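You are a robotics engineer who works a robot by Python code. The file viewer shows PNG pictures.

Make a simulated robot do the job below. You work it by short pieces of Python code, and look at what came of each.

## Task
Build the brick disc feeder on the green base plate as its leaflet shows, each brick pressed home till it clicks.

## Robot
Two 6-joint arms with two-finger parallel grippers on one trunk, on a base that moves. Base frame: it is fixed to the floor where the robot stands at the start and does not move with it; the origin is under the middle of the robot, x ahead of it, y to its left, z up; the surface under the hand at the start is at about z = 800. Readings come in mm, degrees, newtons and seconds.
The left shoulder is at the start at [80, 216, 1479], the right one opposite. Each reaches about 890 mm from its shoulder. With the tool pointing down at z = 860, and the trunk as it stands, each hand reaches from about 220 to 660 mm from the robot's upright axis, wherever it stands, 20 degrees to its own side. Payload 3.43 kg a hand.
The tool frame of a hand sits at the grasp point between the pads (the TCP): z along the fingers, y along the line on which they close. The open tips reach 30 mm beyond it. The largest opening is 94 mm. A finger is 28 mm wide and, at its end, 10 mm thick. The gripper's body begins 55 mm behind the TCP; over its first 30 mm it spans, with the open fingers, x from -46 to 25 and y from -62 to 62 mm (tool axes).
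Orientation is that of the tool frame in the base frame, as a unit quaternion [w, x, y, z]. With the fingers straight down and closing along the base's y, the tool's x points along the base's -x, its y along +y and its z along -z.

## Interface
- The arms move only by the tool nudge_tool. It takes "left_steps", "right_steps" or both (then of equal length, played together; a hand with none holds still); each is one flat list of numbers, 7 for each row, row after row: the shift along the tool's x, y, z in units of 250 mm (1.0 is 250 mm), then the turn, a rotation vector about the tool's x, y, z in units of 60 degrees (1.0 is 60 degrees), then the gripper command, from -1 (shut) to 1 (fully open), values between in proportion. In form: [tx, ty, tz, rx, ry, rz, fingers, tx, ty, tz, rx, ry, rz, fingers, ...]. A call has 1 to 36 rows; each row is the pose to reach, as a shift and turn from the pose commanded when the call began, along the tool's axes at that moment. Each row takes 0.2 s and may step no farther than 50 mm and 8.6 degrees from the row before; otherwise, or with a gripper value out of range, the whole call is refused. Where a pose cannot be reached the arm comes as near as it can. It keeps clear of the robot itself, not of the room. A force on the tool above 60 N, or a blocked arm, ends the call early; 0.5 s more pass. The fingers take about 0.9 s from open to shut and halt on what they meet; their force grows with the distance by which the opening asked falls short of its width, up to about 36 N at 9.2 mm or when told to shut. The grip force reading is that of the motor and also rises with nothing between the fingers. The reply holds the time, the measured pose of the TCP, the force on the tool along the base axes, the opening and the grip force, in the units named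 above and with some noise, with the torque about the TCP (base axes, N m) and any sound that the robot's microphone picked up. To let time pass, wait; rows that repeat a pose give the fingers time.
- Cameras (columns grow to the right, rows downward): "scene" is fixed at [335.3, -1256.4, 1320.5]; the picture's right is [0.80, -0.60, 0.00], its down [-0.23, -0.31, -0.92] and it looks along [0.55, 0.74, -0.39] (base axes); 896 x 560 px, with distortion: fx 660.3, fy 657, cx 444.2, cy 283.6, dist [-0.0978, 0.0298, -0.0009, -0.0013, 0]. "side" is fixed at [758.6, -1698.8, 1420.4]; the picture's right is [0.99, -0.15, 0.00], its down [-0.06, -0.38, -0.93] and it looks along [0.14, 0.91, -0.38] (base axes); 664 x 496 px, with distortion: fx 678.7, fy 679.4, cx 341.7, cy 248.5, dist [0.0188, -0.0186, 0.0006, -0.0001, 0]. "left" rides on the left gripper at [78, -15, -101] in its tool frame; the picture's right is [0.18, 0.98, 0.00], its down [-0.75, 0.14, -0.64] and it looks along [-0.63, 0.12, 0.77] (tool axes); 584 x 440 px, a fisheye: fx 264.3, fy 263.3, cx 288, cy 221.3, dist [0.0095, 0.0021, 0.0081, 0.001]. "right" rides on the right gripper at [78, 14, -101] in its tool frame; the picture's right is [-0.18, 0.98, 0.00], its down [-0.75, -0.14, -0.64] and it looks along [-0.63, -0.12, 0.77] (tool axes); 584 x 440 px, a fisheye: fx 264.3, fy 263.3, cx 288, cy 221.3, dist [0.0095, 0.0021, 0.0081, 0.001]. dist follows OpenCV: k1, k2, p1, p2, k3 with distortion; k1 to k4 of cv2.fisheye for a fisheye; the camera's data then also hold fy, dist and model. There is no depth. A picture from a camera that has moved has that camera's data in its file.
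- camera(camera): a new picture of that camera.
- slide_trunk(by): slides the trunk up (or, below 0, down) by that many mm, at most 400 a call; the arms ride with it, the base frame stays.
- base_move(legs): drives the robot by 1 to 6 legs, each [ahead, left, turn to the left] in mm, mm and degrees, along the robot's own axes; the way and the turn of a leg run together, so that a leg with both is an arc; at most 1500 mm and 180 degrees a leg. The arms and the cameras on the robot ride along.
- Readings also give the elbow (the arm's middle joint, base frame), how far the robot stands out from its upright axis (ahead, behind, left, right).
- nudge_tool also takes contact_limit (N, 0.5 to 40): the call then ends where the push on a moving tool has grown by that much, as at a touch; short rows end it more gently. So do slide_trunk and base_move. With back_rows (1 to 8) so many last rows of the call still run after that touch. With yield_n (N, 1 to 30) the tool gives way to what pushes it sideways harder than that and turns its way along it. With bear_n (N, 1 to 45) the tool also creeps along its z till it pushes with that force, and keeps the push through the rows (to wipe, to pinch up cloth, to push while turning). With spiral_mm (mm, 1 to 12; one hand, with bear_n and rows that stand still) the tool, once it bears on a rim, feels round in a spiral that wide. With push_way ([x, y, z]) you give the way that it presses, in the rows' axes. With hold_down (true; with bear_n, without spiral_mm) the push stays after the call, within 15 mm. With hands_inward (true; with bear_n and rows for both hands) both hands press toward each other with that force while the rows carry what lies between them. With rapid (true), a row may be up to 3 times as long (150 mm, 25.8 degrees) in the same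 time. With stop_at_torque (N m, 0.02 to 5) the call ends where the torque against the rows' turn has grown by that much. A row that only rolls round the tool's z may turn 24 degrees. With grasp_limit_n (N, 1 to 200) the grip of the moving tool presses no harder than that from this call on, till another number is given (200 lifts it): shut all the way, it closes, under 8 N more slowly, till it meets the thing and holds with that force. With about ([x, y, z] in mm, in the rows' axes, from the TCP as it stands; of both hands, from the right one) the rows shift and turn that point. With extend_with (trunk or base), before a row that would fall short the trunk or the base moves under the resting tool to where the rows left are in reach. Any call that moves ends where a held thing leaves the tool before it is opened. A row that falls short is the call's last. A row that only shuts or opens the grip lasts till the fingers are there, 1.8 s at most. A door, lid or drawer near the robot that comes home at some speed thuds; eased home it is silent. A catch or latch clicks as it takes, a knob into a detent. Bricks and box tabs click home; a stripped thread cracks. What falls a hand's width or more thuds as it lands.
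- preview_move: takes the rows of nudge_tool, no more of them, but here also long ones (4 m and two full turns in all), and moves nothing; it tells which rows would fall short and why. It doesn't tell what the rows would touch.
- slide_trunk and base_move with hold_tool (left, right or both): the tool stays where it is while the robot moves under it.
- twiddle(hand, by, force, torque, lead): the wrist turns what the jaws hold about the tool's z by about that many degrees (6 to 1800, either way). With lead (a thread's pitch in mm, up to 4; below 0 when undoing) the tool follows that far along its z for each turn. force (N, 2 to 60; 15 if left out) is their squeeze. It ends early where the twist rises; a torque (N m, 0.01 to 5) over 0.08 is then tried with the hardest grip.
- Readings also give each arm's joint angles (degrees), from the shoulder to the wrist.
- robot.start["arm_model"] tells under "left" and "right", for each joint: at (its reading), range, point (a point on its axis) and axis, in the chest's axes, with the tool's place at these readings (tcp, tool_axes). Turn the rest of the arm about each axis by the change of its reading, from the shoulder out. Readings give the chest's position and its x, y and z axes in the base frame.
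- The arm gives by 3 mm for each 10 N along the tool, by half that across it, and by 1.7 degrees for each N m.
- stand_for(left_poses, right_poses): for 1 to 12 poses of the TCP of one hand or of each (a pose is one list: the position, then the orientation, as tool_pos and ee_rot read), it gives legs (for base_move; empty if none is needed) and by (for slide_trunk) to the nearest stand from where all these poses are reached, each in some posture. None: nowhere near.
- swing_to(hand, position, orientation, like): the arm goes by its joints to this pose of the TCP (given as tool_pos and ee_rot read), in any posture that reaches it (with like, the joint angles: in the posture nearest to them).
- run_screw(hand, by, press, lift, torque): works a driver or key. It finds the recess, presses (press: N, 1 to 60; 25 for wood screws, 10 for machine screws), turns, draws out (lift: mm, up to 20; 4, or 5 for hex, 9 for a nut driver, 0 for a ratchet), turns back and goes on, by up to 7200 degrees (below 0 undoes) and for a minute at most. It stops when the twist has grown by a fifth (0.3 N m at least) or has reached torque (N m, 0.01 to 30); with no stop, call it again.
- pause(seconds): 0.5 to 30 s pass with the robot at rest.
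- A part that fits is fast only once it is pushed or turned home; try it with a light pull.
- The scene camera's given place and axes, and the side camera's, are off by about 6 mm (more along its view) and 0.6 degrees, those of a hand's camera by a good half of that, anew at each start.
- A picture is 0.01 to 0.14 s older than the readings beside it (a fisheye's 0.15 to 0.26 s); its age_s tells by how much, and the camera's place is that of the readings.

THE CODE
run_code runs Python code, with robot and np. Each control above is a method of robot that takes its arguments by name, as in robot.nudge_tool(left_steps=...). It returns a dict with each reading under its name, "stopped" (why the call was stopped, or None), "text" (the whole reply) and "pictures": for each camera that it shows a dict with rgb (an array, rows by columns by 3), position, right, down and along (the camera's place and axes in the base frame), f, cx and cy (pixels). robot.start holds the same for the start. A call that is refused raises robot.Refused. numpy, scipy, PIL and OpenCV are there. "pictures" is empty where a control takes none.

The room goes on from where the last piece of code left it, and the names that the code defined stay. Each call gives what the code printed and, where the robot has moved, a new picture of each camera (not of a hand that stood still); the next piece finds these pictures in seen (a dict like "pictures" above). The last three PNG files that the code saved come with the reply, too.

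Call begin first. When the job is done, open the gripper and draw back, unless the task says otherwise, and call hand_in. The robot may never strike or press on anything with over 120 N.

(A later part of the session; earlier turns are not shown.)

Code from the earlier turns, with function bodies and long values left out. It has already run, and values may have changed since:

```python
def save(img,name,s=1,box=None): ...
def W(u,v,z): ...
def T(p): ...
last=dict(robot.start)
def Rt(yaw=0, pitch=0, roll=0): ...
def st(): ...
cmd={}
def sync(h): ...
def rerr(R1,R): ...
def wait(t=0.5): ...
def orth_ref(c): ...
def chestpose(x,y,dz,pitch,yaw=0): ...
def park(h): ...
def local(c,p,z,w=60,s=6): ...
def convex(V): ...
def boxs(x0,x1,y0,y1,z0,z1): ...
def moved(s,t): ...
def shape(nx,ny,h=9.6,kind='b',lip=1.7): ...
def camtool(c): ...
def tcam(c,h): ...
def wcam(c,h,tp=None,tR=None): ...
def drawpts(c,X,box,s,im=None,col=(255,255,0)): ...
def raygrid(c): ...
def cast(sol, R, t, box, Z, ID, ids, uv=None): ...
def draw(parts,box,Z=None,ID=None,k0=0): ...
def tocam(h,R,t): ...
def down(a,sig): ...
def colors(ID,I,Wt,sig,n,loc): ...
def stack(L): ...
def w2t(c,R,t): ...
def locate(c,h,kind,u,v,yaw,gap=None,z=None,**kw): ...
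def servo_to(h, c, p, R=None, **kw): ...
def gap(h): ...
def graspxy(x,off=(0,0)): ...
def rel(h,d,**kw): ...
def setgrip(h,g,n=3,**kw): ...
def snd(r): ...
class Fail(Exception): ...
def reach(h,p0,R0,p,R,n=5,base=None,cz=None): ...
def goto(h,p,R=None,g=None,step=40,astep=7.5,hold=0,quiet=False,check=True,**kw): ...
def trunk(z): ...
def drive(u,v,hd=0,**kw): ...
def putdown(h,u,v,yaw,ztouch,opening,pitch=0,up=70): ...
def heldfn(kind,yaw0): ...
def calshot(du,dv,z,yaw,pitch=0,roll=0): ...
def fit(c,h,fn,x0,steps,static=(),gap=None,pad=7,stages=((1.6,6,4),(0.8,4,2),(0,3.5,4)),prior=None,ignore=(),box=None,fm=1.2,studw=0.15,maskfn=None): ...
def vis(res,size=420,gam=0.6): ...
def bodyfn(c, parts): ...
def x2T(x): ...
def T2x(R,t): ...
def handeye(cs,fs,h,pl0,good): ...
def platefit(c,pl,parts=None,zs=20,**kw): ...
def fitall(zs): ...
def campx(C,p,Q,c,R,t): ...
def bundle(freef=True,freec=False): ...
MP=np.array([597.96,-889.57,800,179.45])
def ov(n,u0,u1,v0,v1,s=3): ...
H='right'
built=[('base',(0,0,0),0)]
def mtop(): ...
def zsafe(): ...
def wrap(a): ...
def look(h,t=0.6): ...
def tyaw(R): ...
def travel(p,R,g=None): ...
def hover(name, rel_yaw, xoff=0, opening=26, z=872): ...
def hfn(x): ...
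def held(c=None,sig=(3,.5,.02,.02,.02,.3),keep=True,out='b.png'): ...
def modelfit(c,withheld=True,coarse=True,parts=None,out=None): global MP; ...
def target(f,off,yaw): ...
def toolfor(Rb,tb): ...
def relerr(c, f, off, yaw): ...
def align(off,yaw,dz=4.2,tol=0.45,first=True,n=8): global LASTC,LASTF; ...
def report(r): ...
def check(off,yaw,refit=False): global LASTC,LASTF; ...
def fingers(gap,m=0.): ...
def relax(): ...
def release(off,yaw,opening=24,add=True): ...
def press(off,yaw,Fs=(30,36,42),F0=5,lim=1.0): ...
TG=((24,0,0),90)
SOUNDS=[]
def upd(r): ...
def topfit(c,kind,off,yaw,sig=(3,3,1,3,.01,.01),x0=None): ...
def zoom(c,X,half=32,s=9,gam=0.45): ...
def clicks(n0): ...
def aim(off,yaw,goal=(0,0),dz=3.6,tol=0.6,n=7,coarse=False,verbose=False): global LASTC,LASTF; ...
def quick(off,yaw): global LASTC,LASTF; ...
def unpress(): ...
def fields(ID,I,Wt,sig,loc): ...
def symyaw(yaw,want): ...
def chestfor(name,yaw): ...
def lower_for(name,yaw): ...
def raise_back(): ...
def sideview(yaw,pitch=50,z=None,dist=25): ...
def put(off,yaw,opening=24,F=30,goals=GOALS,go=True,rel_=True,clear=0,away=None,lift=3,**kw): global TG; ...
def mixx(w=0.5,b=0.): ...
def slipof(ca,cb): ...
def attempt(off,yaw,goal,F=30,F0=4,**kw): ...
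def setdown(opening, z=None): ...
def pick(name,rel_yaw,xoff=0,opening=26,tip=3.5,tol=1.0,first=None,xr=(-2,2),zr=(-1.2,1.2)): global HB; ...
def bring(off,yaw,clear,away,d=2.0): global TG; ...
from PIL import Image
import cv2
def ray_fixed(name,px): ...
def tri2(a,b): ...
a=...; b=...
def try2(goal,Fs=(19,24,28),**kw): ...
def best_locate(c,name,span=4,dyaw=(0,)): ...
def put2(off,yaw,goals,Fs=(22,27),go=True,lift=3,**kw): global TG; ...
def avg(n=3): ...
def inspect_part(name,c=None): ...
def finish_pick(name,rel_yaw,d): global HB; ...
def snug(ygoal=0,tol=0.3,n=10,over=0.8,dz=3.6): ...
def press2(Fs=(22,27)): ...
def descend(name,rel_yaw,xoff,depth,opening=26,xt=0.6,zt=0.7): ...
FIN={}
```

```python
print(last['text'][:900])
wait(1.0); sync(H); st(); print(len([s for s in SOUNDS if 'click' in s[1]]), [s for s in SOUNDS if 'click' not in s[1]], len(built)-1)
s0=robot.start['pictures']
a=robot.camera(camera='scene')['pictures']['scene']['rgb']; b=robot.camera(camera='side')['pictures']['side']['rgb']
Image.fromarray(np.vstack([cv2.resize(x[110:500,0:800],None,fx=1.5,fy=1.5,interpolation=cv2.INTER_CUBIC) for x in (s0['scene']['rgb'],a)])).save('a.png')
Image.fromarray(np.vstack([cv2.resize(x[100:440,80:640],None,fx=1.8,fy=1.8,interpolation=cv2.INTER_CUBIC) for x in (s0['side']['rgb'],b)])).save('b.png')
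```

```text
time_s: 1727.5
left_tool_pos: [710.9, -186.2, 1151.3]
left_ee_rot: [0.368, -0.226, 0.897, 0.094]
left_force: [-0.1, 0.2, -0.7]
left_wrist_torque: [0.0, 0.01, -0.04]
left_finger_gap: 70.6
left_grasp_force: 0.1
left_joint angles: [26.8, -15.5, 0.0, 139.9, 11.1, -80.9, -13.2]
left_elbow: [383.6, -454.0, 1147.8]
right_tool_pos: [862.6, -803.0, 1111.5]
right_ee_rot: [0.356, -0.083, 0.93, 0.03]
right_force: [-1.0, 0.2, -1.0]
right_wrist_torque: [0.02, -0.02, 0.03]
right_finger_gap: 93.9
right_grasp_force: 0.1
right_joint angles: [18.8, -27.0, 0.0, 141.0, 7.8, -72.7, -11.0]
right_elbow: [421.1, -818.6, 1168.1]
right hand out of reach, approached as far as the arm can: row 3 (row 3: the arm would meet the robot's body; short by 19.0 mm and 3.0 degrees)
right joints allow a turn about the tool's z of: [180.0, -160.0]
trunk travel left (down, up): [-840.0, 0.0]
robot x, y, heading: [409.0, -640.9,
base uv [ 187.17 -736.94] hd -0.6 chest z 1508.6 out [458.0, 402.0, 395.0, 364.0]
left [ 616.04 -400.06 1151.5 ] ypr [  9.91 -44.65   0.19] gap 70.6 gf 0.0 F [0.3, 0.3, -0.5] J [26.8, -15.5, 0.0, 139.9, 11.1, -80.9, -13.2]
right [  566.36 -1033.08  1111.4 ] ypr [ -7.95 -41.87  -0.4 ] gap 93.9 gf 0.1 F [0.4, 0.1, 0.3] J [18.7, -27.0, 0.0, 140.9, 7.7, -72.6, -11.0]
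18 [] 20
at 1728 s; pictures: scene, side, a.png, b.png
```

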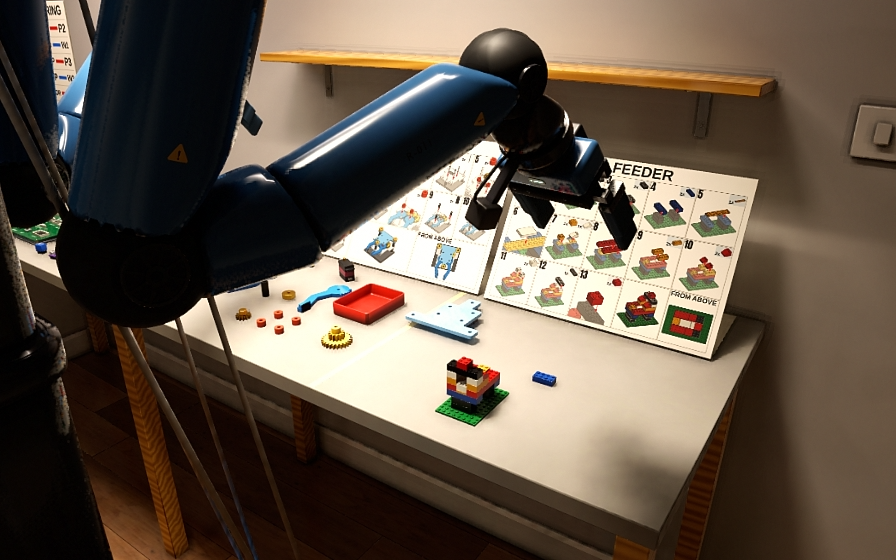

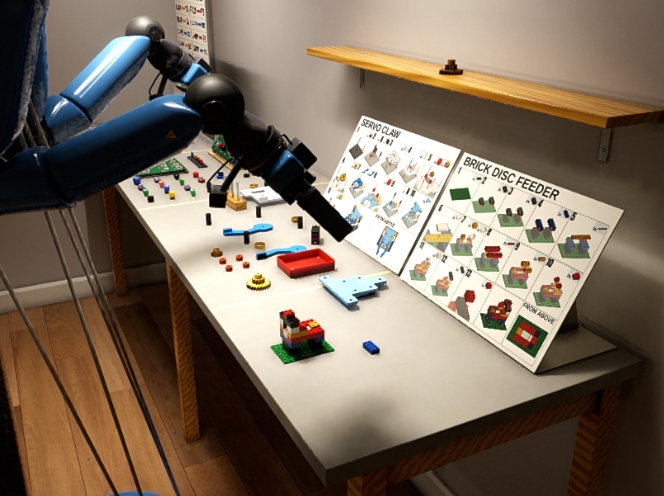

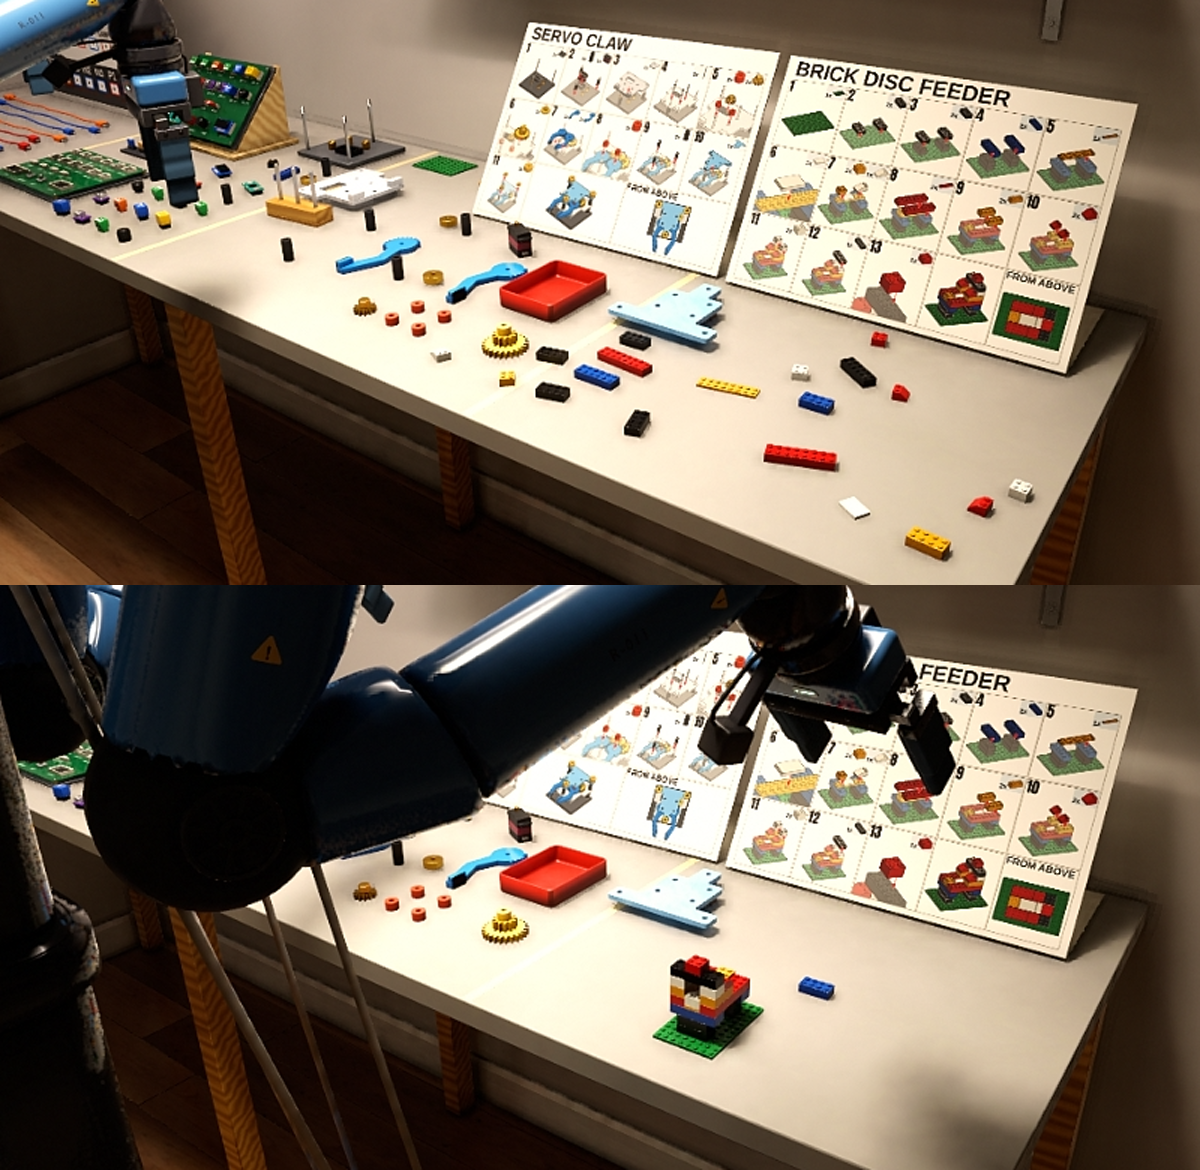

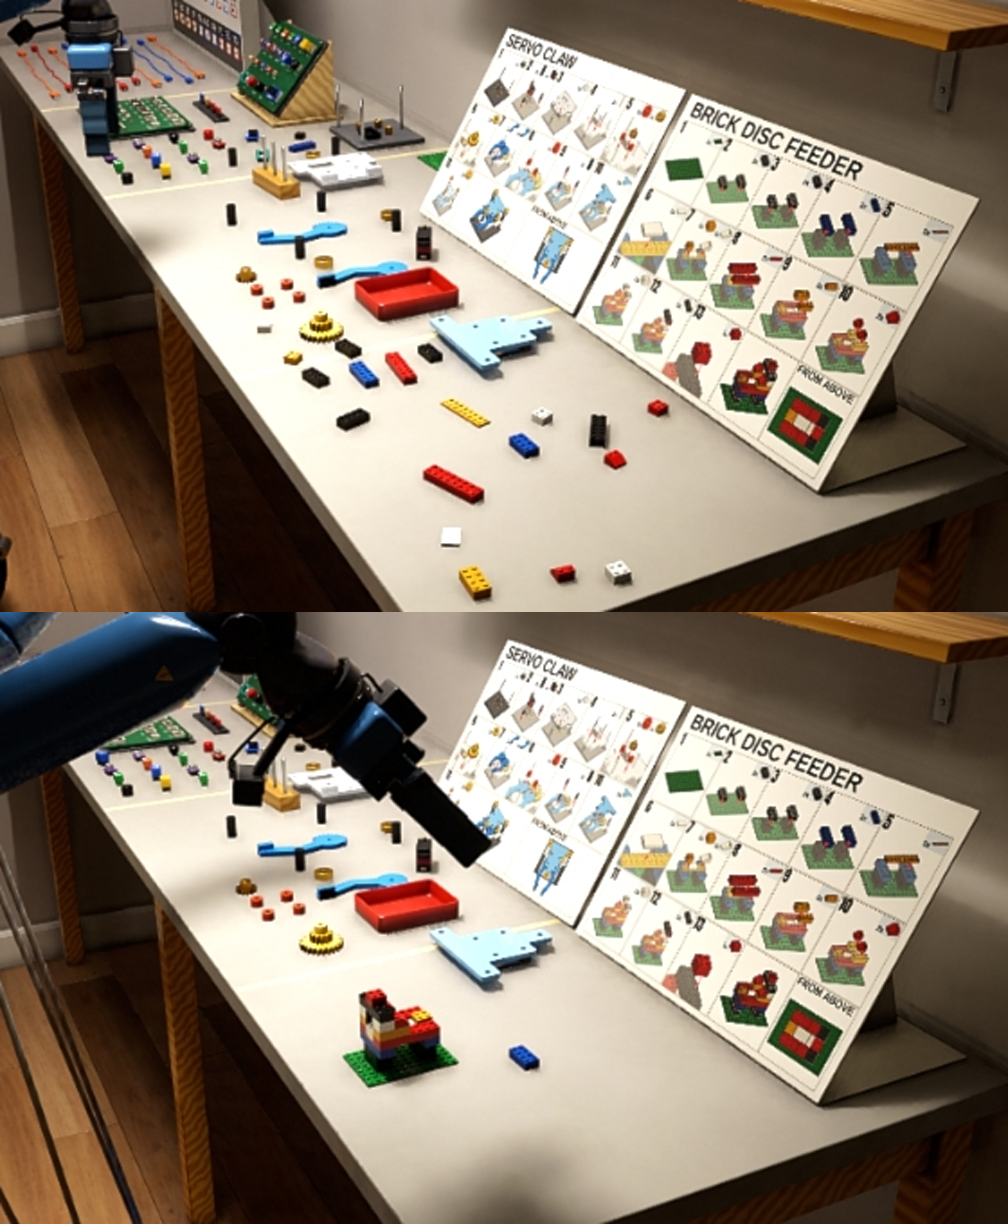

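Request:
hand_in()

```text
Handed in.
```

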